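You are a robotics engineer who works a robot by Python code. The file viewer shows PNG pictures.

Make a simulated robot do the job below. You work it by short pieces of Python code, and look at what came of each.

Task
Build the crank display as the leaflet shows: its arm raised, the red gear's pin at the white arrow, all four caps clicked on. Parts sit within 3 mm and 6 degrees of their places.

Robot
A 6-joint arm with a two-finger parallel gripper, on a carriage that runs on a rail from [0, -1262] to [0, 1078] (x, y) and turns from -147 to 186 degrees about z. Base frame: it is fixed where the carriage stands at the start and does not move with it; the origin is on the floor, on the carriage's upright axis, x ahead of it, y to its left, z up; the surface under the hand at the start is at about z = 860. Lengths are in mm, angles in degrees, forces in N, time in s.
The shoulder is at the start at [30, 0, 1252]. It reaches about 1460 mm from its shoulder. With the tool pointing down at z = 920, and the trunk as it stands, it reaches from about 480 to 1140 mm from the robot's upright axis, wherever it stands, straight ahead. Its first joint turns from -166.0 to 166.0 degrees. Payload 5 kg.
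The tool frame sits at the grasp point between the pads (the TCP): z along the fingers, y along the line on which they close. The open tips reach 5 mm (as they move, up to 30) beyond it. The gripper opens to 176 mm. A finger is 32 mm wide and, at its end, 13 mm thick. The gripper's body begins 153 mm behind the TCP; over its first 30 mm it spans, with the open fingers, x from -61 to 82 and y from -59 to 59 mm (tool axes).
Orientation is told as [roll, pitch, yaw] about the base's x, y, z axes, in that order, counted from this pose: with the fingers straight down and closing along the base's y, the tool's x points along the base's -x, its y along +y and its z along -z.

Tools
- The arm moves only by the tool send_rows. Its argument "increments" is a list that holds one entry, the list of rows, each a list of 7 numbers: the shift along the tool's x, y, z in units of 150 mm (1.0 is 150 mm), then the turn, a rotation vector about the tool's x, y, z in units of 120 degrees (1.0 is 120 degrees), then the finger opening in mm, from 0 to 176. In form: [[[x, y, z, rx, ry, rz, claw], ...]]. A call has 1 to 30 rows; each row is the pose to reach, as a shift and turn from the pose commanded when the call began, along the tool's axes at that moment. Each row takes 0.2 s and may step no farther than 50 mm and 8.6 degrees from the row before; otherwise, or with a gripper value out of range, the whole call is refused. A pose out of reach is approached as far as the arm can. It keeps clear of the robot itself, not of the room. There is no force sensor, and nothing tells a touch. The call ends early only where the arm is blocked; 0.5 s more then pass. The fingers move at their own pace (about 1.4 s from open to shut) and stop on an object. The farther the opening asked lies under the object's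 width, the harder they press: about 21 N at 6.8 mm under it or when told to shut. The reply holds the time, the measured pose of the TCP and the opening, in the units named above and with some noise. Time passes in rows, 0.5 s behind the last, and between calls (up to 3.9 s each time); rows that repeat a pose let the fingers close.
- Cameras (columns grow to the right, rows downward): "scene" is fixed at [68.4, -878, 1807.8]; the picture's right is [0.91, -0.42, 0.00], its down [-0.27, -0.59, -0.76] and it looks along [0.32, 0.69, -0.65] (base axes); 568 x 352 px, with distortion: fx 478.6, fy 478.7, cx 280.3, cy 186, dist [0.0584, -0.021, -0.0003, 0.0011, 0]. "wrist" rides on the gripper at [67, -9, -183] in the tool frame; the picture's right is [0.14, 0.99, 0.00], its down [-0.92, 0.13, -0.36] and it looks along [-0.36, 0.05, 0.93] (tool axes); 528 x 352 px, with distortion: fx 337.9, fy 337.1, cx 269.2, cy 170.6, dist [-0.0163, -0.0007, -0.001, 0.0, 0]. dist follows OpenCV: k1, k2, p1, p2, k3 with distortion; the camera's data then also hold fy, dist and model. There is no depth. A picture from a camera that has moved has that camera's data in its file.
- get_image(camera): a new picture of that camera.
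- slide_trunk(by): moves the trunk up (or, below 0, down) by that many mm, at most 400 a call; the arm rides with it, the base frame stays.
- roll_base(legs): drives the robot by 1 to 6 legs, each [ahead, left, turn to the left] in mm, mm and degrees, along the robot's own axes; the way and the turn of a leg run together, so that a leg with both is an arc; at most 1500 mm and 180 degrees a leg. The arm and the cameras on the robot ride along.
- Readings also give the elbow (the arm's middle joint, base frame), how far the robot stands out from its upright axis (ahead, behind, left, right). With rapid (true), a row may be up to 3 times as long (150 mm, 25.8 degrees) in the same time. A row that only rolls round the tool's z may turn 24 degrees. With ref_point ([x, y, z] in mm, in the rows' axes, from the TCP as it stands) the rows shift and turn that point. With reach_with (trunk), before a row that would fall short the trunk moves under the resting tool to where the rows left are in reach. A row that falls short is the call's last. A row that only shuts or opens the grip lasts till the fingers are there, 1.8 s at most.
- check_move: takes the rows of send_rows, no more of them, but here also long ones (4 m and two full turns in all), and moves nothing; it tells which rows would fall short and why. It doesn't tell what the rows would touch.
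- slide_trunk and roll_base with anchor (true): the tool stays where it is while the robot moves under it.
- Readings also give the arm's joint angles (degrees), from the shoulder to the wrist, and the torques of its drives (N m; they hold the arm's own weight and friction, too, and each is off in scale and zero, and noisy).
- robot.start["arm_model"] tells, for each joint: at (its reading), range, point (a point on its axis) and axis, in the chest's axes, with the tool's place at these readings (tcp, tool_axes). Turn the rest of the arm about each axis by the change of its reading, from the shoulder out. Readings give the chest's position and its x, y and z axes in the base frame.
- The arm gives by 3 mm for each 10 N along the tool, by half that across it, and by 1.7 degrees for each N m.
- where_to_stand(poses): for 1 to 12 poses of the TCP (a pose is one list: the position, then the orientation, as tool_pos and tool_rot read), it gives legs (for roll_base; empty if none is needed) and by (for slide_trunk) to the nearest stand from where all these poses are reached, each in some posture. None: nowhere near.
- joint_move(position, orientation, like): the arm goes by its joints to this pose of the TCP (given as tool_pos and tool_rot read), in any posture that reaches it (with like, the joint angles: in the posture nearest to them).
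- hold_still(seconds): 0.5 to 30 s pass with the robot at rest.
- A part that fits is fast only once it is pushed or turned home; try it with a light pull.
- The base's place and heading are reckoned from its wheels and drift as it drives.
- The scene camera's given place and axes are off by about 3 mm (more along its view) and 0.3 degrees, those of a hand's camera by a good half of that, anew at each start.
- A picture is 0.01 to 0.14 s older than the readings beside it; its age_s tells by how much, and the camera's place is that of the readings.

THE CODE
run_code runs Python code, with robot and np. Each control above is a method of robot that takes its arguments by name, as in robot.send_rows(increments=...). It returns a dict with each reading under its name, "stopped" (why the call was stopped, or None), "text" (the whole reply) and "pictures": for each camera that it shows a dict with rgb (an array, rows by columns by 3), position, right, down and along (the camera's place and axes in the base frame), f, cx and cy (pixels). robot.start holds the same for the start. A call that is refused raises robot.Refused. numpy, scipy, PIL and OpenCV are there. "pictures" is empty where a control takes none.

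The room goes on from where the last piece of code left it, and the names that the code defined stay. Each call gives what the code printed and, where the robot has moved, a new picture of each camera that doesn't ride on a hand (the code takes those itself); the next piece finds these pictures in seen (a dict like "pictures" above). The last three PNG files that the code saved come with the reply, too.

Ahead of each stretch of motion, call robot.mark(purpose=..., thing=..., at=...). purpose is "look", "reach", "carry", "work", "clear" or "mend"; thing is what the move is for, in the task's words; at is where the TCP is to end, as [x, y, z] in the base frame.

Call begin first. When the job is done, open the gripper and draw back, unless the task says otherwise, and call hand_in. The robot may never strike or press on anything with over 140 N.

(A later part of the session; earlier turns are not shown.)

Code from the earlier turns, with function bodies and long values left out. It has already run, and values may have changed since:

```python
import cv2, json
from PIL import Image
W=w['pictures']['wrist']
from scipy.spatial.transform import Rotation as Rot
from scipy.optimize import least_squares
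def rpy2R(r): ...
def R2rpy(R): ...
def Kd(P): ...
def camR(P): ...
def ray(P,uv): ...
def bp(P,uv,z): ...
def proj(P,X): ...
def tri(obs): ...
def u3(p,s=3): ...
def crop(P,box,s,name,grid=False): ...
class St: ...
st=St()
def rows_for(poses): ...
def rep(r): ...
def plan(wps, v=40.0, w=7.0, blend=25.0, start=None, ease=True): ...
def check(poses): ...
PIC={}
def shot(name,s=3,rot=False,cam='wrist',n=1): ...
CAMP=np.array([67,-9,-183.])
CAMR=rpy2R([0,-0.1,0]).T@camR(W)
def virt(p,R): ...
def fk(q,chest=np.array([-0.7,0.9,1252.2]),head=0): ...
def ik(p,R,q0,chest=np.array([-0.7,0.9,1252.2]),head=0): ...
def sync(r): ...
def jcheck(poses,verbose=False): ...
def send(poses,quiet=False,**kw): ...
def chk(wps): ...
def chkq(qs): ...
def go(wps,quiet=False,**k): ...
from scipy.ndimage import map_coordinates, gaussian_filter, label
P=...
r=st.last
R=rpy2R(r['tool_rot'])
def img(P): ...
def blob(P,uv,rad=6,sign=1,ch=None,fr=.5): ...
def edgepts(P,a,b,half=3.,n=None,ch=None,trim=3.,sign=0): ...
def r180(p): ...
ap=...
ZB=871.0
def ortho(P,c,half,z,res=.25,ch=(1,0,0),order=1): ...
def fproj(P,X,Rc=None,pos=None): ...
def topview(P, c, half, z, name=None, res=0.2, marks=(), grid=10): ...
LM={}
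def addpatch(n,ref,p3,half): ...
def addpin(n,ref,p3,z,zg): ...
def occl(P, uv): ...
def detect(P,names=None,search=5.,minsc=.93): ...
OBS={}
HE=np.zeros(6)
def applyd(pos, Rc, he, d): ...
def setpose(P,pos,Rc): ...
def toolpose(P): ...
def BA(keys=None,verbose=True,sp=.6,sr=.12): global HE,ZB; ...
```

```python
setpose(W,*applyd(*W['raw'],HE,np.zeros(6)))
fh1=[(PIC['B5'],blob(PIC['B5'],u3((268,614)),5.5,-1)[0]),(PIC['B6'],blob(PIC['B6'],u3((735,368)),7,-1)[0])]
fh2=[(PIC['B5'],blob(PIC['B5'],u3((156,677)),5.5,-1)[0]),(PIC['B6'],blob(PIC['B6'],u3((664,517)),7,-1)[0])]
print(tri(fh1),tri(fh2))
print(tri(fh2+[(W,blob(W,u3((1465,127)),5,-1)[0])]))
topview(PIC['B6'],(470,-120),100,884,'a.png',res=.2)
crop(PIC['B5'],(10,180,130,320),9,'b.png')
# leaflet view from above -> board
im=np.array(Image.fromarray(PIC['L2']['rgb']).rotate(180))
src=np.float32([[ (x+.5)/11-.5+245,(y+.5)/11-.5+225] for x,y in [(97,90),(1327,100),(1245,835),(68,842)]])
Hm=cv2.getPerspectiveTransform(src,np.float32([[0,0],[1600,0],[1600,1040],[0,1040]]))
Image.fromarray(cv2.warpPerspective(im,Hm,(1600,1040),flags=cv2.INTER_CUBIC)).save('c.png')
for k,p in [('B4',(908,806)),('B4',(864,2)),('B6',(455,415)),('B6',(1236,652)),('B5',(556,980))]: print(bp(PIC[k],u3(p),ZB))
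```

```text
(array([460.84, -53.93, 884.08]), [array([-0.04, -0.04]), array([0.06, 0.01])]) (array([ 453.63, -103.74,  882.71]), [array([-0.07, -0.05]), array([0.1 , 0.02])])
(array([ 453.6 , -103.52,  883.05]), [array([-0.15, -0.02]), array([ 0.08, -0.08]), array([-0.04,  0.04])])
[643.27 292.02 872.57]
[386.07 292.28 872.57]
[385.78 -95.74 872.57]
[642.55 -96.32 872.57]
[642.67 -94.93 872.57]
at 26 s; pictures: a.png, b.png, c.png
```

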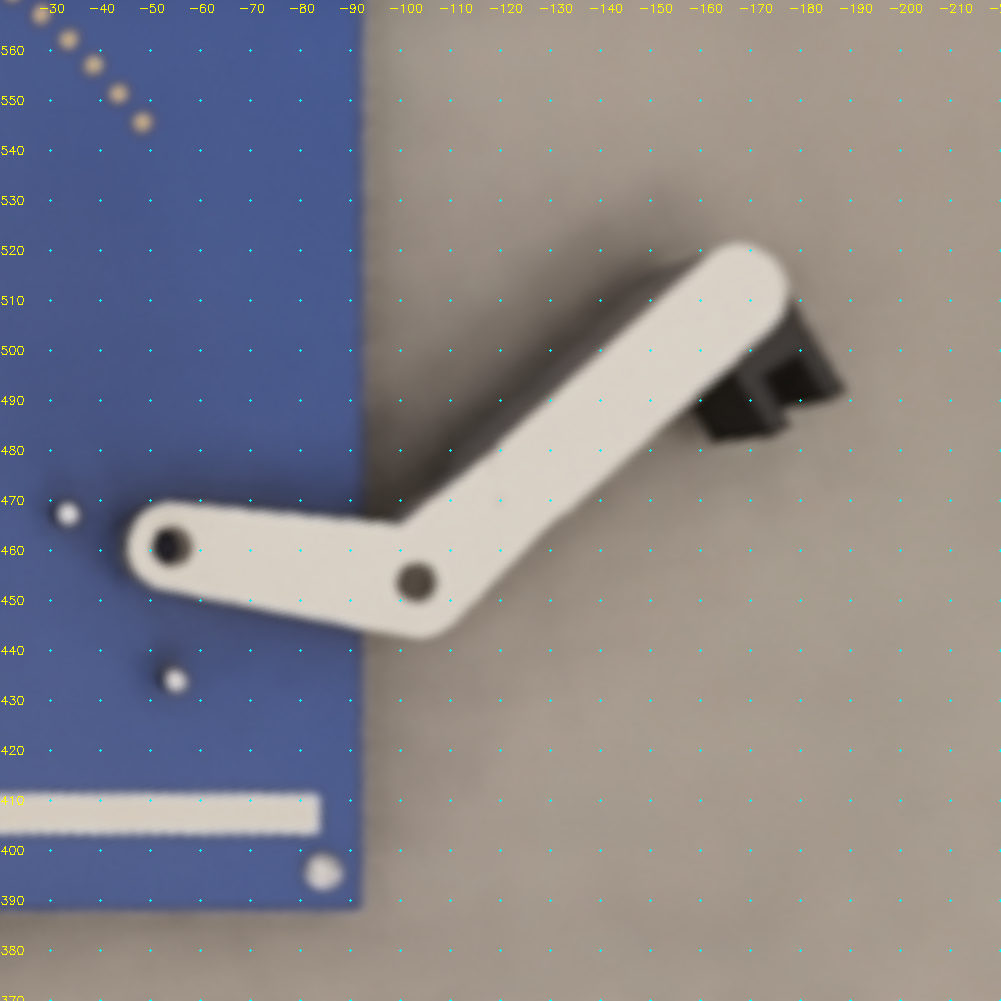

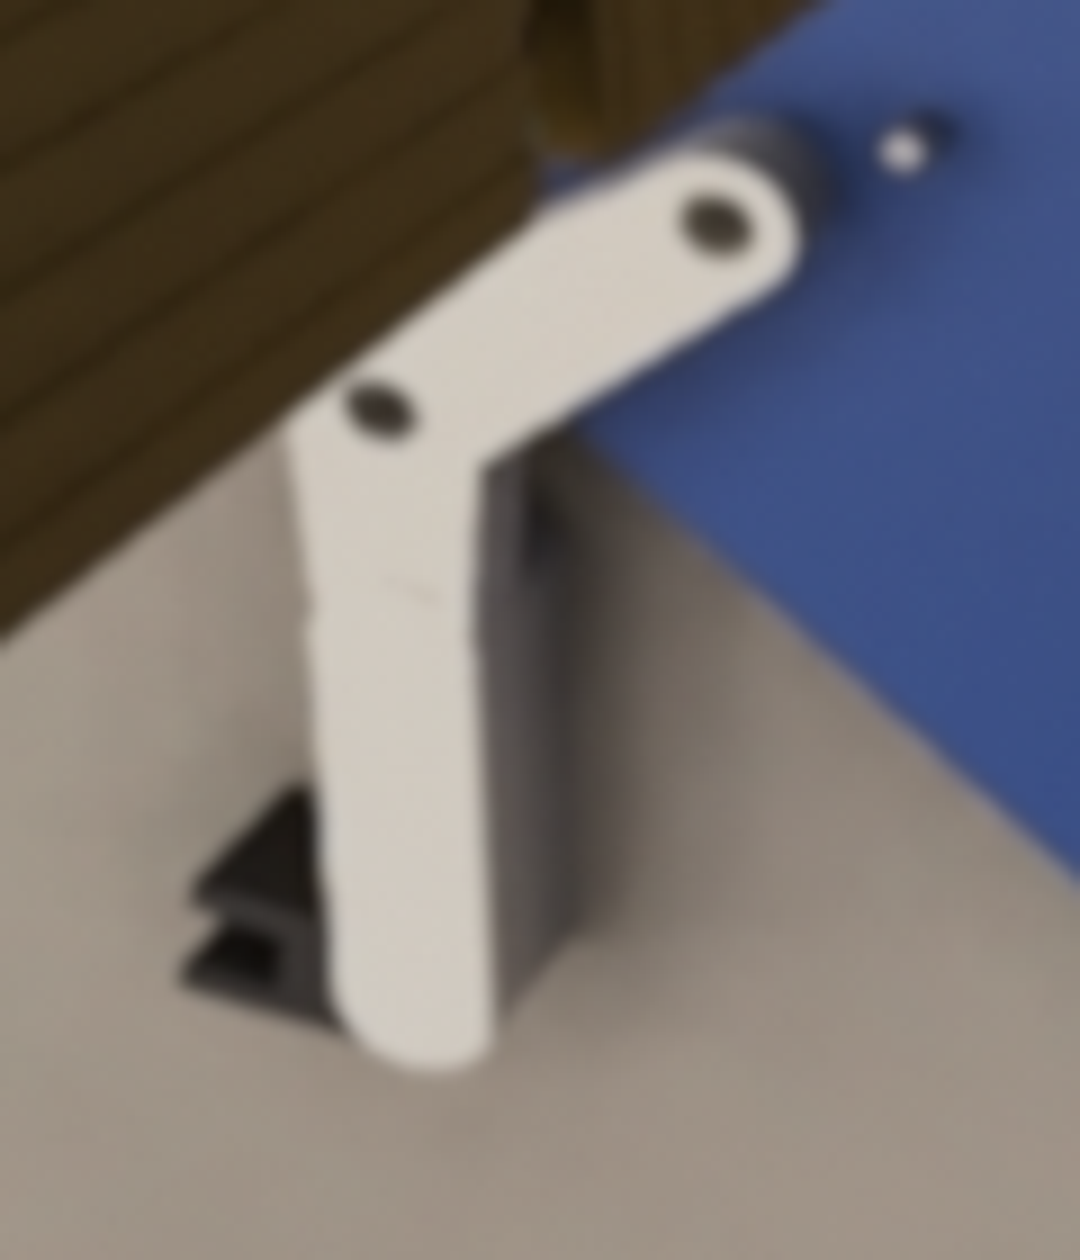

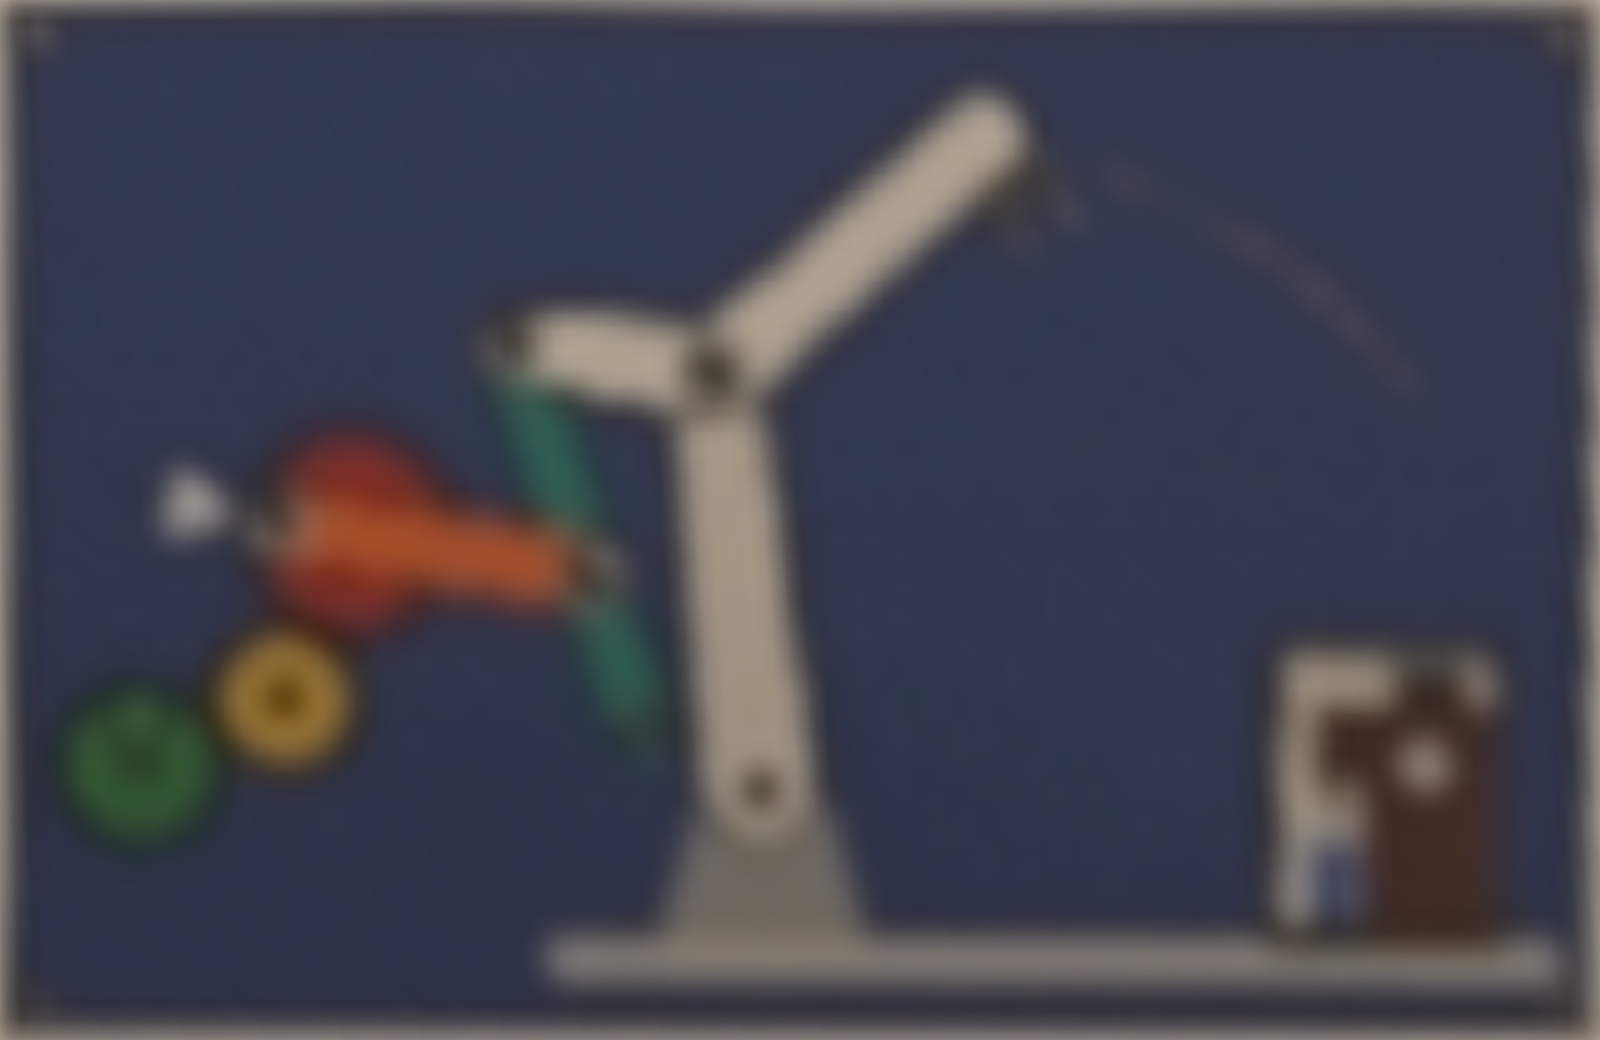

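```python
def toolcam():
    M=CAMR@Rot.from_rotvec(HE[3:],degrees=True).as_matrix(); d={k:W[k] for k in('f','fy','cx','cy','dist')}
    d.update(position=CAMP+CAMR@HE[:3],right=M[:,0],down=M[:,1],along=M[:,2]); return d
def onplane(P,uv,ax,val):
    v=ray(P,uv); o=P['position']; return o+v*((val-o[ax])/v[:,ax])[:,None]
TC=toolcam()
print(onplane(TC,u3([(343,349),(347,505),(203,403),(222,592)]),1,-88.1)); print(onplane(TC,u3([(1274,477),(1226,617),(1400,566),(1330,727)]),1,88.1))
crop(PIC['B4'],(50,100,130,210),9,'a.png'); crop(PIC['B4'],(400,145,480,255),9,'b.png')
```

```text
[[ 16.82 -88.1   -0.19]
 [-14.   -88.1   -0.11]
 [ 18.77 -88.1  -46.03]
 [-11.34 -88.1  -44.87]]
[[ 16.25  88.1    0.33]
 [-14.65  88.1    1.45]
 [ 17.1   88.1  -43.72]
 [-12.94  88.1  -41.76]]
at 26 s; pictures: a.png, b.png
```

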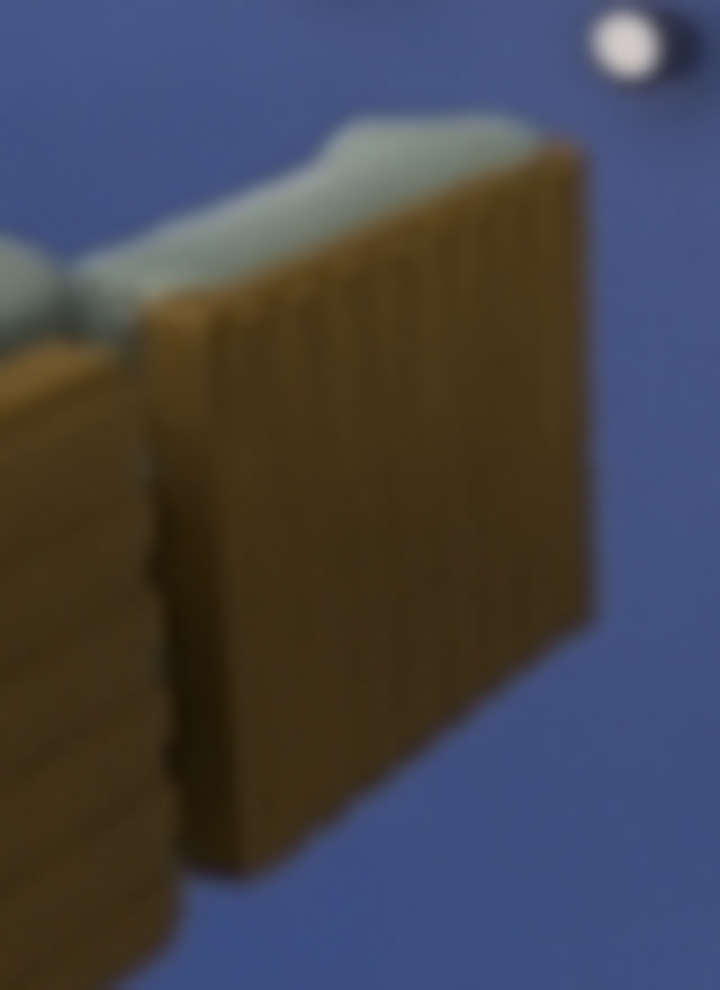

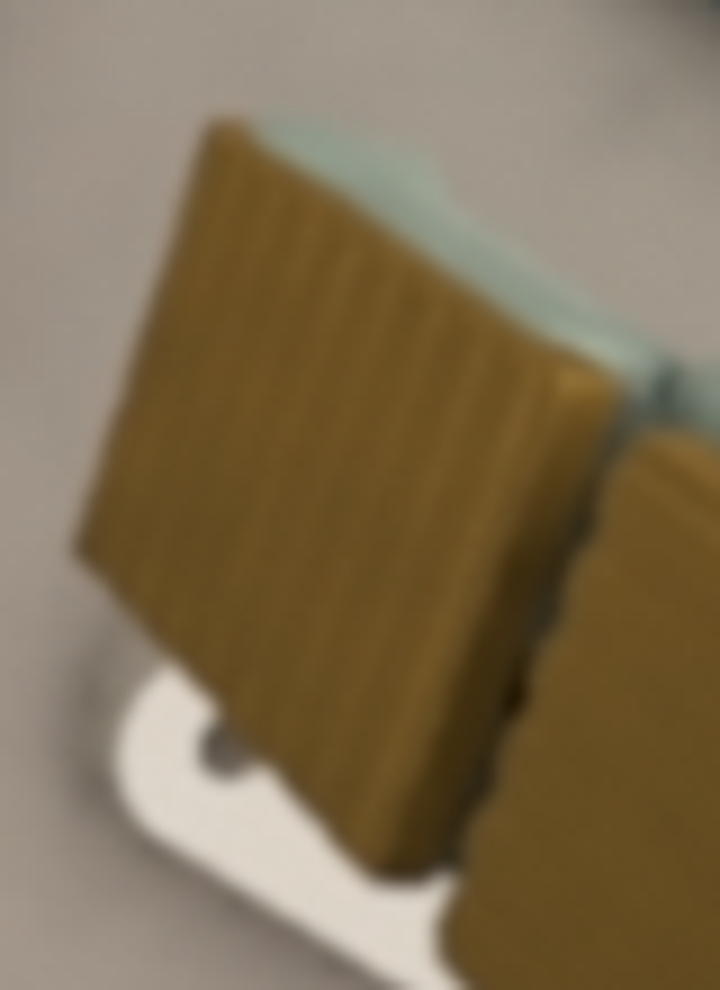

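```python
def look(name,s=3,n=4,ba=True,names=None,search=5,save=True):
    P=shot(name,s=s,n=n); P['raw']=(np.array(P['position']).copy(),camR(P)); setpose(P,*applyd(*P['raw'],HE,np.zeros(6)))
    if not save:
        import os; os.remove(name+'.png')
    OBS[name]=detect(P,names=names,search=search); print(name,'found',{n:np.round(q-fproj(P,LM[n]['X'])[0],1).tolist() for n,q in OBS[name].items()})
    if ba: reg(name)
    return P
def reg(k,sp=.6,sr=.12):
    P=PIC[k]; ns=list(OBS[k])
    if ns:
        X=np.array([LM[n]['X'] for n in ns]); uv=np.array([OBS[k][n] for n in ns]); w=np.array([1/(.15 if LM[n]['kind']!='pin' else .3) for n in ns])[:,None]
        def f(d):
            pos,Rc=applyd(*P['raw'],HE,d); return np.r_[d/[sp,sp,sp,sr,sr,sr],((fproj(P,X,Rc,pos)-uv)*w).ravel()]
        d=least_squares(f,np.zeros(6),loss='soft_l1',f_scale=2).x; setpose(P,*applyd(*P['raw'],HE,d)); P['dlt']=d
        print(' reg dlt',d,'res',np.round(np.linalg.norm(fproj(P,X)-uv,axis=1),2))
    p,R=toolpose(P); print(' true-cmd',p-P['cmd'][0],Rot.from_matrix(R@P['cmd'][1].T).as_rotvec(degrees=True))
knee=np.array([453.6,-103.6]); tip=np.array([511.3,-167.8]); ax=(tip-knee)/np.linalg.norm(tip-knee); yawA=np.degrees(np.arctan2(ax[1],ax[0])); gA=knee+ax*38; print(yawA,gA)
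robot.mark(purpose='reach',thing='white bent arm (it covers the place of the tile)',at=[*gA,893])
go([([*gA,935],rpy2R([0,0,yawA]),42)],v=20,w=4)
P=look('A1')
```

```text
-48.05225759490903 [ 479.   -131.86]
t 28.7 cmd [ 479.   -131.86  935.  ] [  0.     0.   -48.05] g 42 | meas [479.5, -131.9, 935.4] [0.3, -0.1, -48.0] open 42.2 d [ 0.5  -0.04  0.4 ] 
   q [58.2, 14.3, 0.0, 135.5, 0.4, 30.1, 29.3] tau [1.47, -34.22, -1.11, -12.42, -0.18, 0.08, -0.17]
A1 found {'d1': [0.9, 0.3], 'd2': [0.8, 0.5], 'd4': [0.8, 0.4], 'd6': [0.6, 0.4], 'd8': [0.6, 0.4], 'd10': [0.6, 0.4], 'd12': [0.7, 0.3], 'pB1': [0.7, 0.2], 'pB2': [0.9, 0.3]}
 reg dlt [-0.29 -0.16 -0.2  -0.07  0.03  0.04] res [0.11 0.12 0.05 0.1  0.09 0.11 0.1  0.03 0.2 ]
 true-cmd [ 0.83 -0.15  0.22] [-0.02 -0.26  0.06]
at 29 s; pictures: scene, A1.png
```

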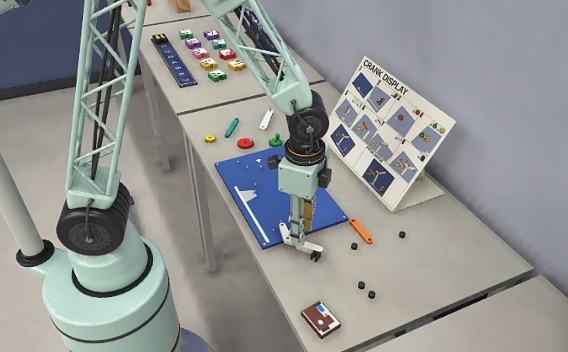

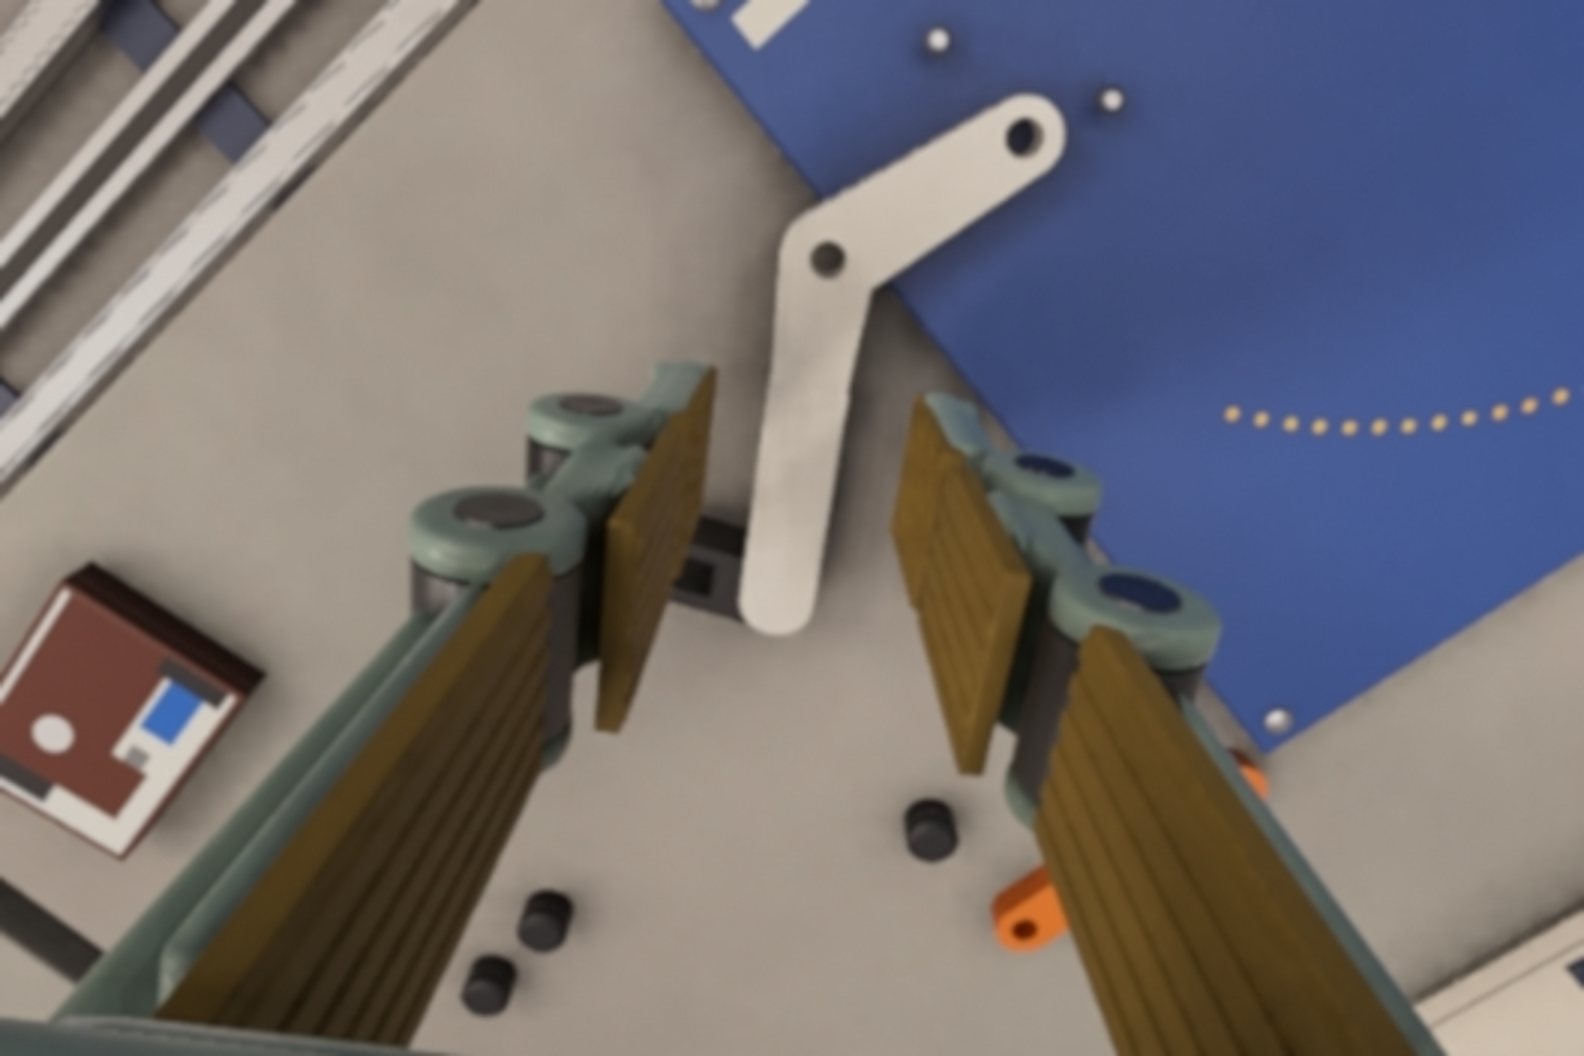

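```python
BA(verbose=False); TC=toolcam()
print(onplane(TC,u3([(716,368)]),1,-21.1),onplane(TC,u3([(918,398),(892,527)]),1,21.1))
print(onplane(TC,u3([(716,368),(918,398),(655,364),(975,406)]),0,16.5),onplane(TC,u3([(892,527)]),0,-14.3))
crop(PIC['A1'],(190,105,350,215),9,'a.png')
P=PIC['A1']
print(tri(fh1+[(P,blob(P,u3((1024,137)),8,-1)[0])]),tri(fh2+[(P,blob(P,u3((827,259)),8,-1)[0])]))
S4=shot('S4',cam='scene',n=4); crop(S4,(260,170,350,270),10,'b.png')
```

```text
HE [-0.39  0.52 -0.03  0.24  0.04 -0.04] sd [0.85 1.02 1.56 0.13 0.08 0.12] ZB 872.90 sdz 1.8378476986176537
[[ 19.36 -21.1   14.58]] [[ 16.47  21.1   24.7 ]
 [-14.48  21.1   28.07]]
[[ 16.5  -21.81  26.58]
 [ 16.5   21.08  24.59]
 [ 16.5  -34.13  22.76]
 [ 16.5   33.28  24.45]] [[-14.3   21.03  27.59]]
(array([460.76, -54.21, 883.4 ]), [array([ 0.02, -0.26]), array([-0.14,  0.33]), array([0.39, 0.11])]) (array([ 453.62, -103.48,  882.98]), [array([-0.09, -0.11]), array([0.04, 0.02]), array([0.09, 0.13])])
at 29 s; pictures: a.png, S4.png, b.png
```

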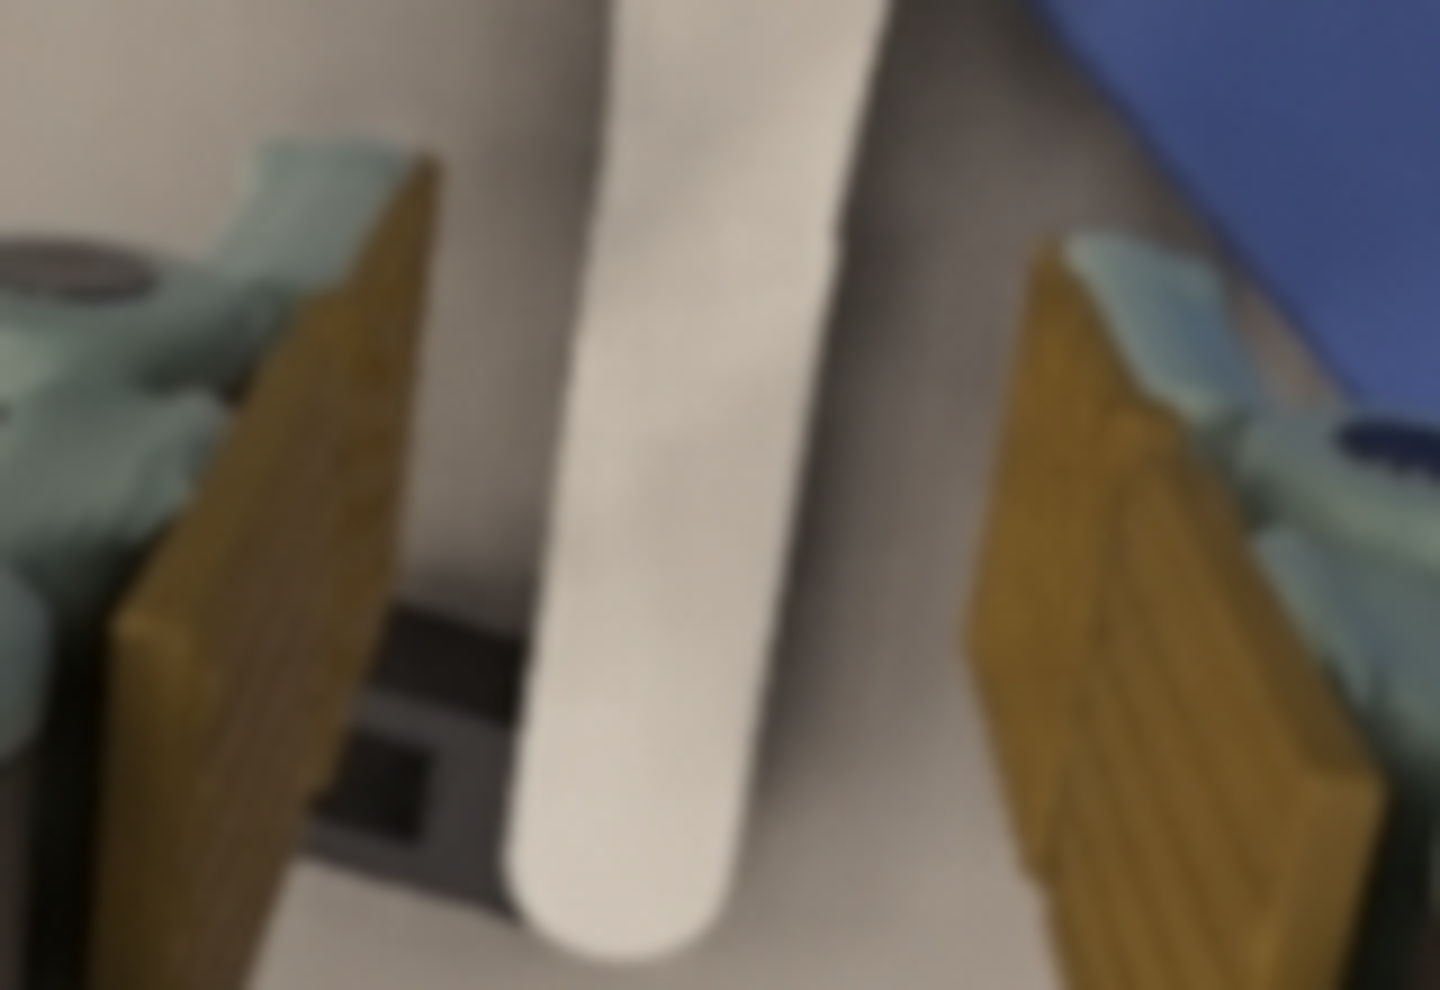

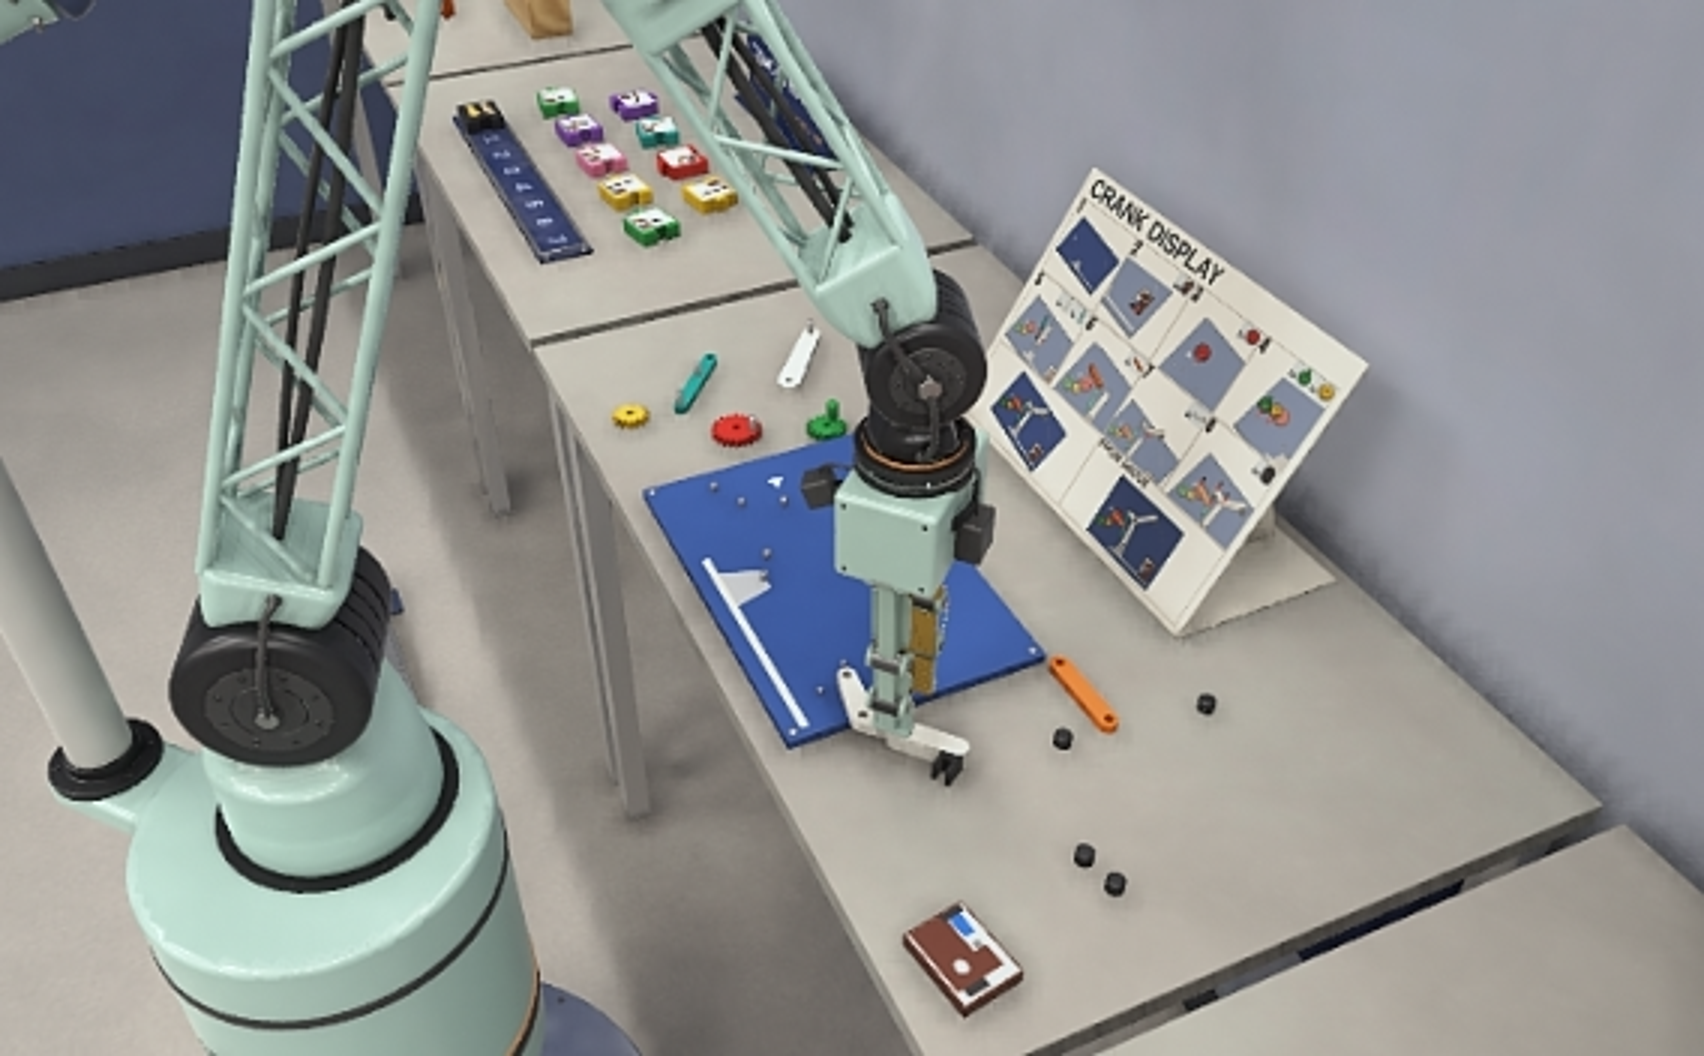

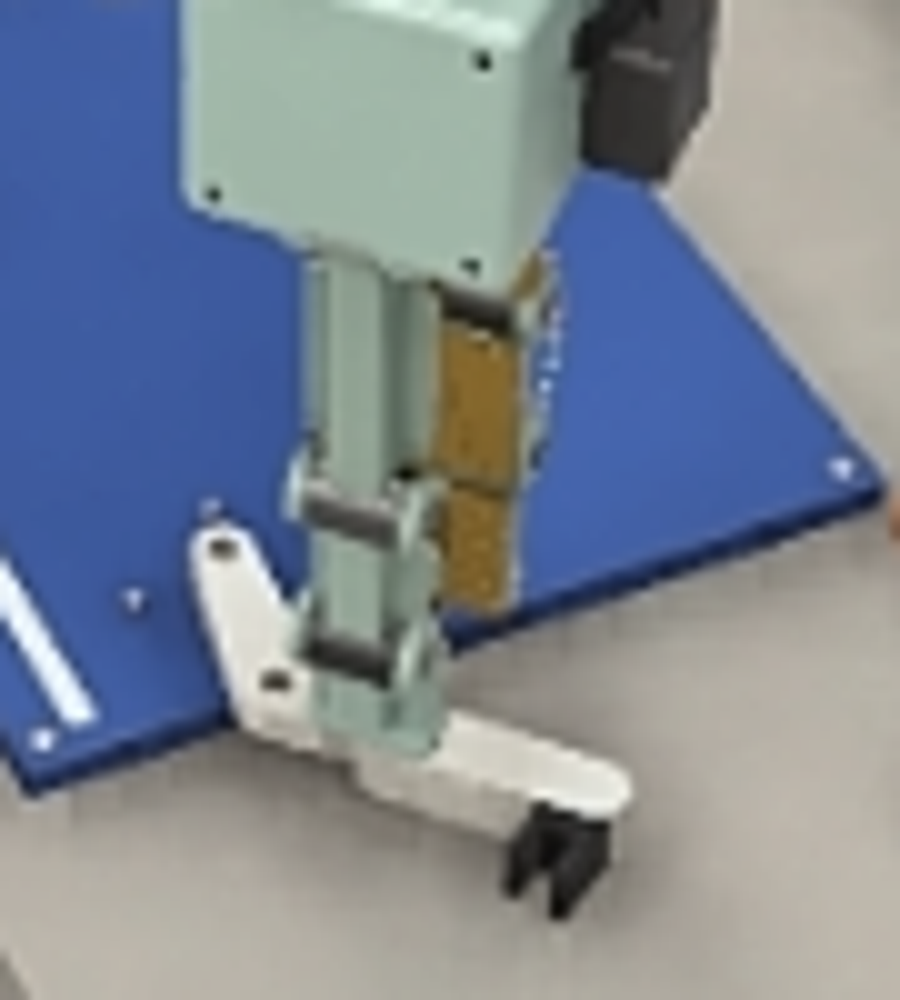

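```python
gA=knee+ax*42-np.array([.8,-.2])
RA=rpy2R([0,0,yawA])
pl=plan([([*gA,899],RA,34)],v=15)
pl+=[(pl[-1][0],RA,10.)]
send(pl)
P=look('A2')
```

```text
t 30.4 cmd [ 480.88 -134.64  899.  ] [  0.     0.   -48.05] g 10.0 | meas [481.9, -135.1, 900.5] [0.3, -0.2, -48.1] open 19.0 d [ 1.02 -0.46  1.5 ] 
   q [58.4, 17.8, 0.0, 137.1, 0.3, 24.8, 29.1] tau [0.33, -36.97, -1.47, -11.89, -0.17, -0.09, -0.01]
A2 found {'d6': [1.5, -1.4], 'd8': [1.4, -1.3], 'd10': [1.5, -1.3], 'd12': [1.3, -1.3], 'pB2': [1.5, -1.6]}
 reg dlt [ 0.1  -1.08  0.02 -0.01 -0.02 -0.05] res [0.05 0.08 0.12 0.05 0.07]
 true-cmd [ 1.26 -0.06 -0.46] [-0.03 -0.45  0.03]
at 30 s; pictures: scene, A2.png
```

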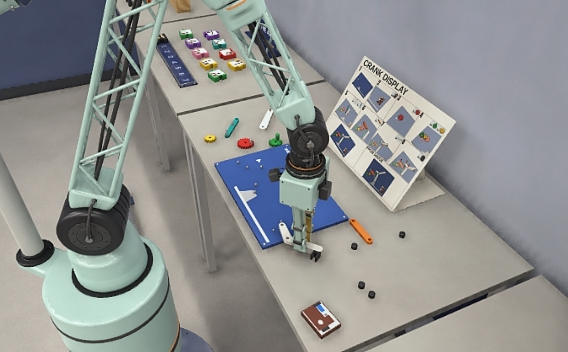

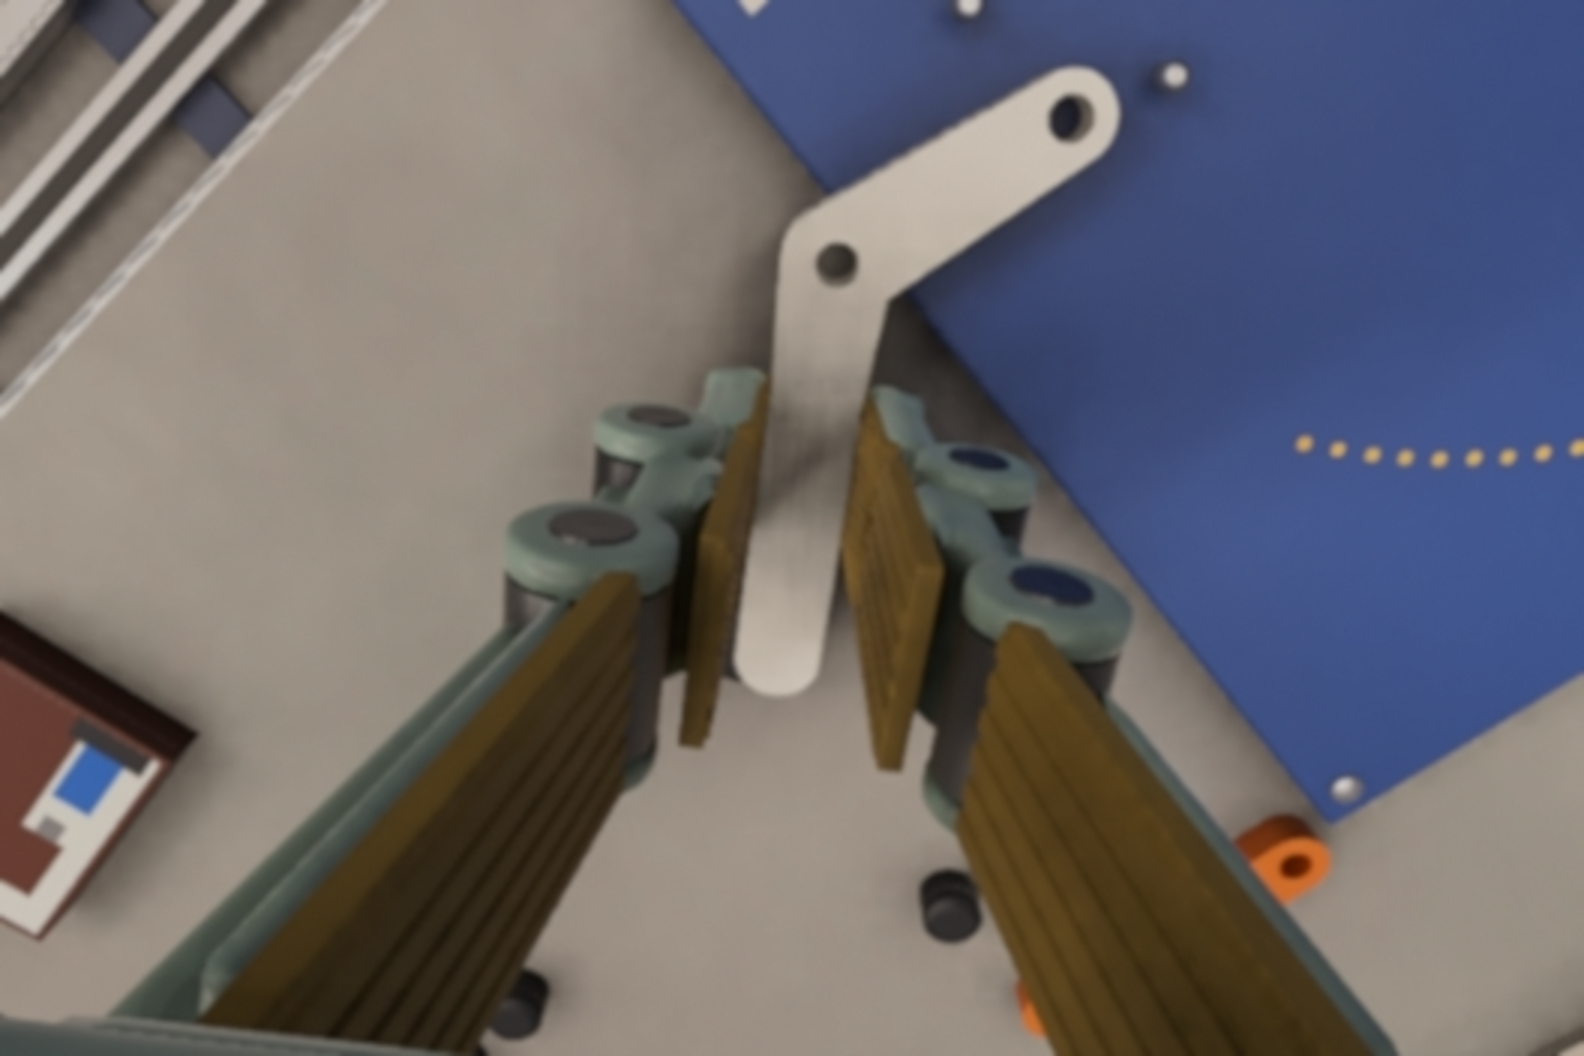

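```python
P=PIC['A1']
for z in (872,876,880): print(z,bp(P,u3([(68,583),(248,694),(122,860)]),z)[:,:2].ravel(),bp(PIC['B6'],u3([(350,958),(502,975)]),z)[:,:2].ravel())
g2=gA+[0,-68]
robot.mark(purpose='carry',thing='white bent arm (set aside, clear of the place of the tile)',at=[*g2,899])
pl=plan([([*gA,914],None,None),([*g2,914],None,None),([*g2,898.7],None,None)],v=20,blend=8)
pl+=[(pl[-1][0],RA,10.)]
send(pl)
robot.mark(purpose='clear',thing='white bent arm',at=[*g2,935])
send([(st.p,RA,36.)])
P=look('A3')
```

```text
872 [ 388.55 -315.32  441.96 -305.25  454.18 -381.67] [ 387.81 -314.97  443.45 -305.18]
876 [ 389.19 -311.64  441.73 -301.74  453.75 -376.91] [ 388.81 -310.49  443.69 -300.83]
880 [ 389.83 -307.95  441.49 -298.22  453.32 -372.15] [ 389.8  -306.    443.92 -296.48]
t 32.1 cmd [ 480.88 -202.64  898.7 ] [  0.     0.   -48.05] g 10.0 | meas [482.0, -203.6, 898.9] [0.0, -0.2, -47.9] open 19.0 d [ 1.12 -0.96  0.2 ] 
   q [65.6, 19.3, 0.0, 133.9, -0.4, 26.6, 22.5] tau [1.17, -38.57, -1.24, -11.13, -0.19, 0.17, -0.11]
t 32.9 cmd [ 480.88 -202.64  898.7 ] [  0.     0.   -48.05] g 36.0 | meas [481.9, -203.6, 898.8] [0.0, -0.2, -47.9] open 36.7 d [ 1.02 -0.96  0.1 ] 
   q [65.6, 19.3, 0.0, 134.0, -0.4, 26.6, 22.5] tau [0.92, -39.1, -1.64, -11.63, -0.07, 0.16, -0.13]
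A3 found {}
 true-cmd [ 1.07 -1.04 -0.23] [-0.2  -0.12  0.1 ]
at 33 s; pictures: scene, A3.png
```

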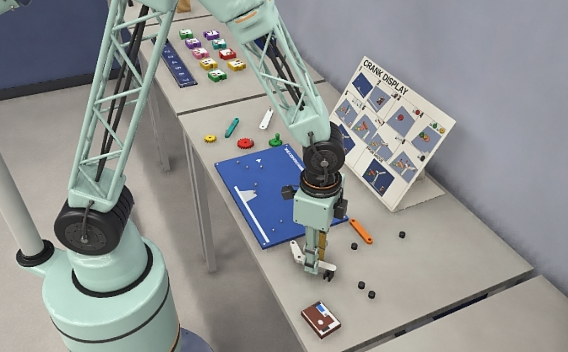

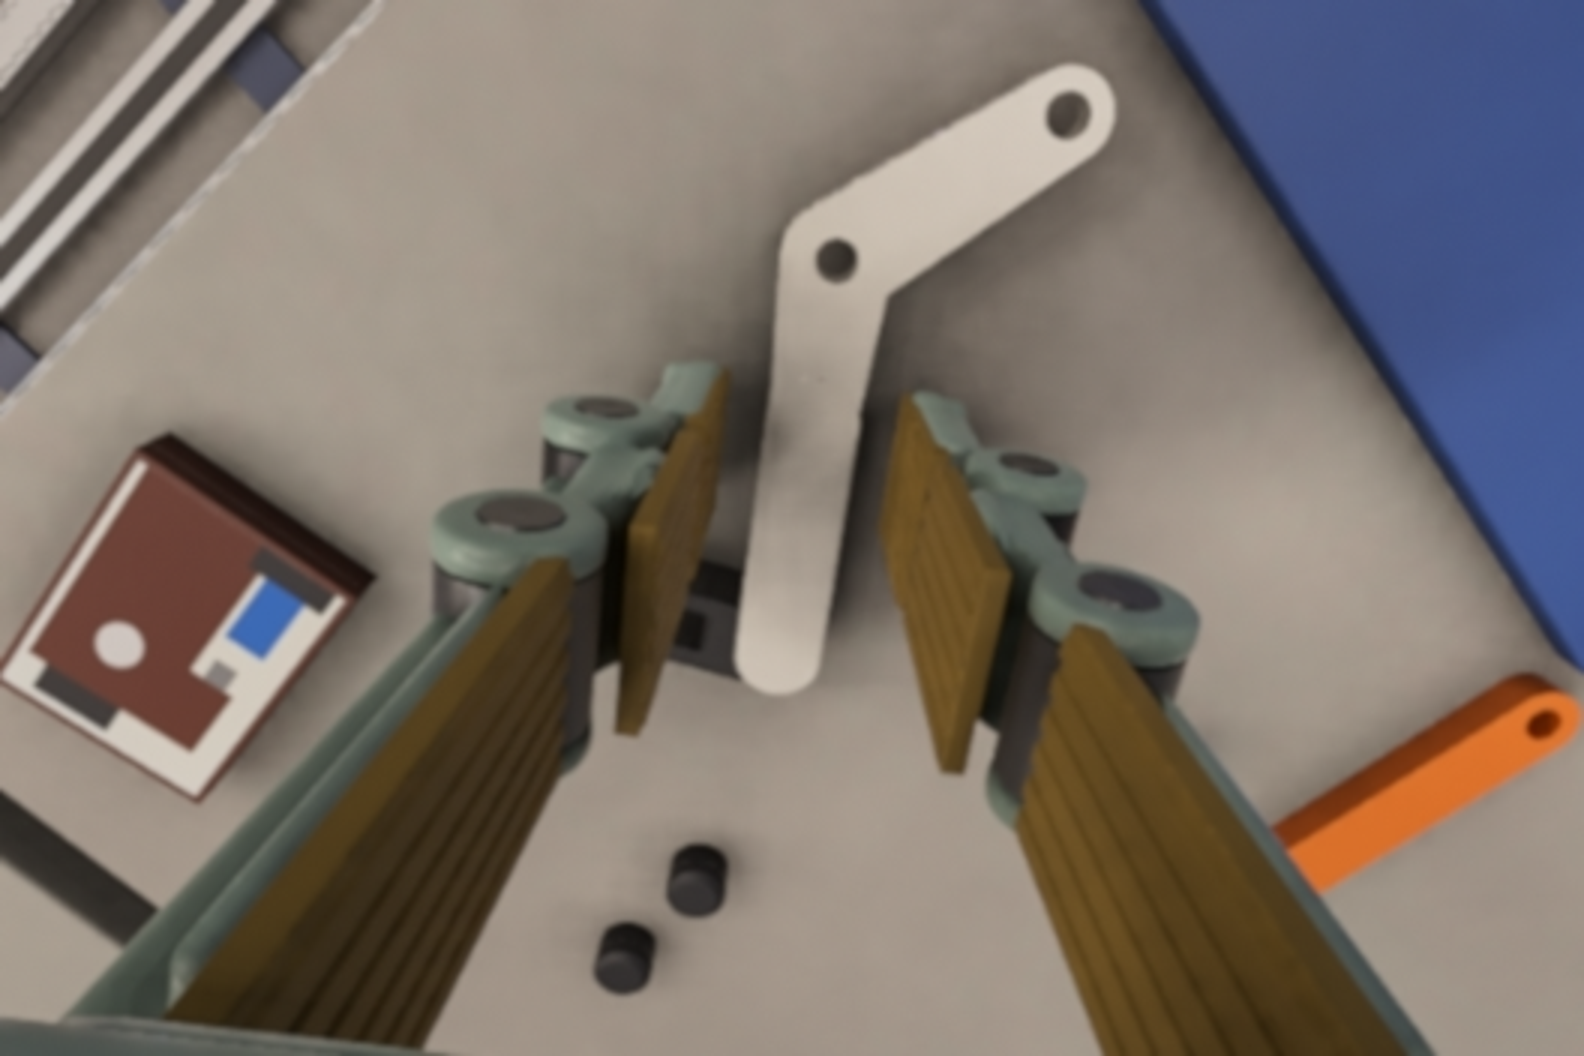

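```python
robot.mark(purpose='reach',thing='coffee machine tile',at=[422,-344,893])
go([([*g2,935],None,None),([422,-344,935],rpy2R([0,0,-79.4]),76)],v=30,w=6,blend=15)
P=look('T1')
topview(P,(422,-344),55,875,'a.png',res=.1)
```

```text
t 35.3 cmd [ 422. -344.  935.] [  0.    0.  -79.4] g 76 | meas [423.2, -343.9, 935.3] [0.1, 0.2, -79.3] open 78.7 d [1.2 0.1 0.3] 
   q [82.2, 18.2, 0.0, 128.6, 0.4, 33.2, 36.6] tau [1.22, -40.74, -1.9, -13.25, 0.05, 0.11, -0.36]
T1 found {}
 true-cmd [1.57 0.4  0.37] [ 0.25 -0.14 -0.03]
at 35 s; pictures: scene, T1.png, a.png
```

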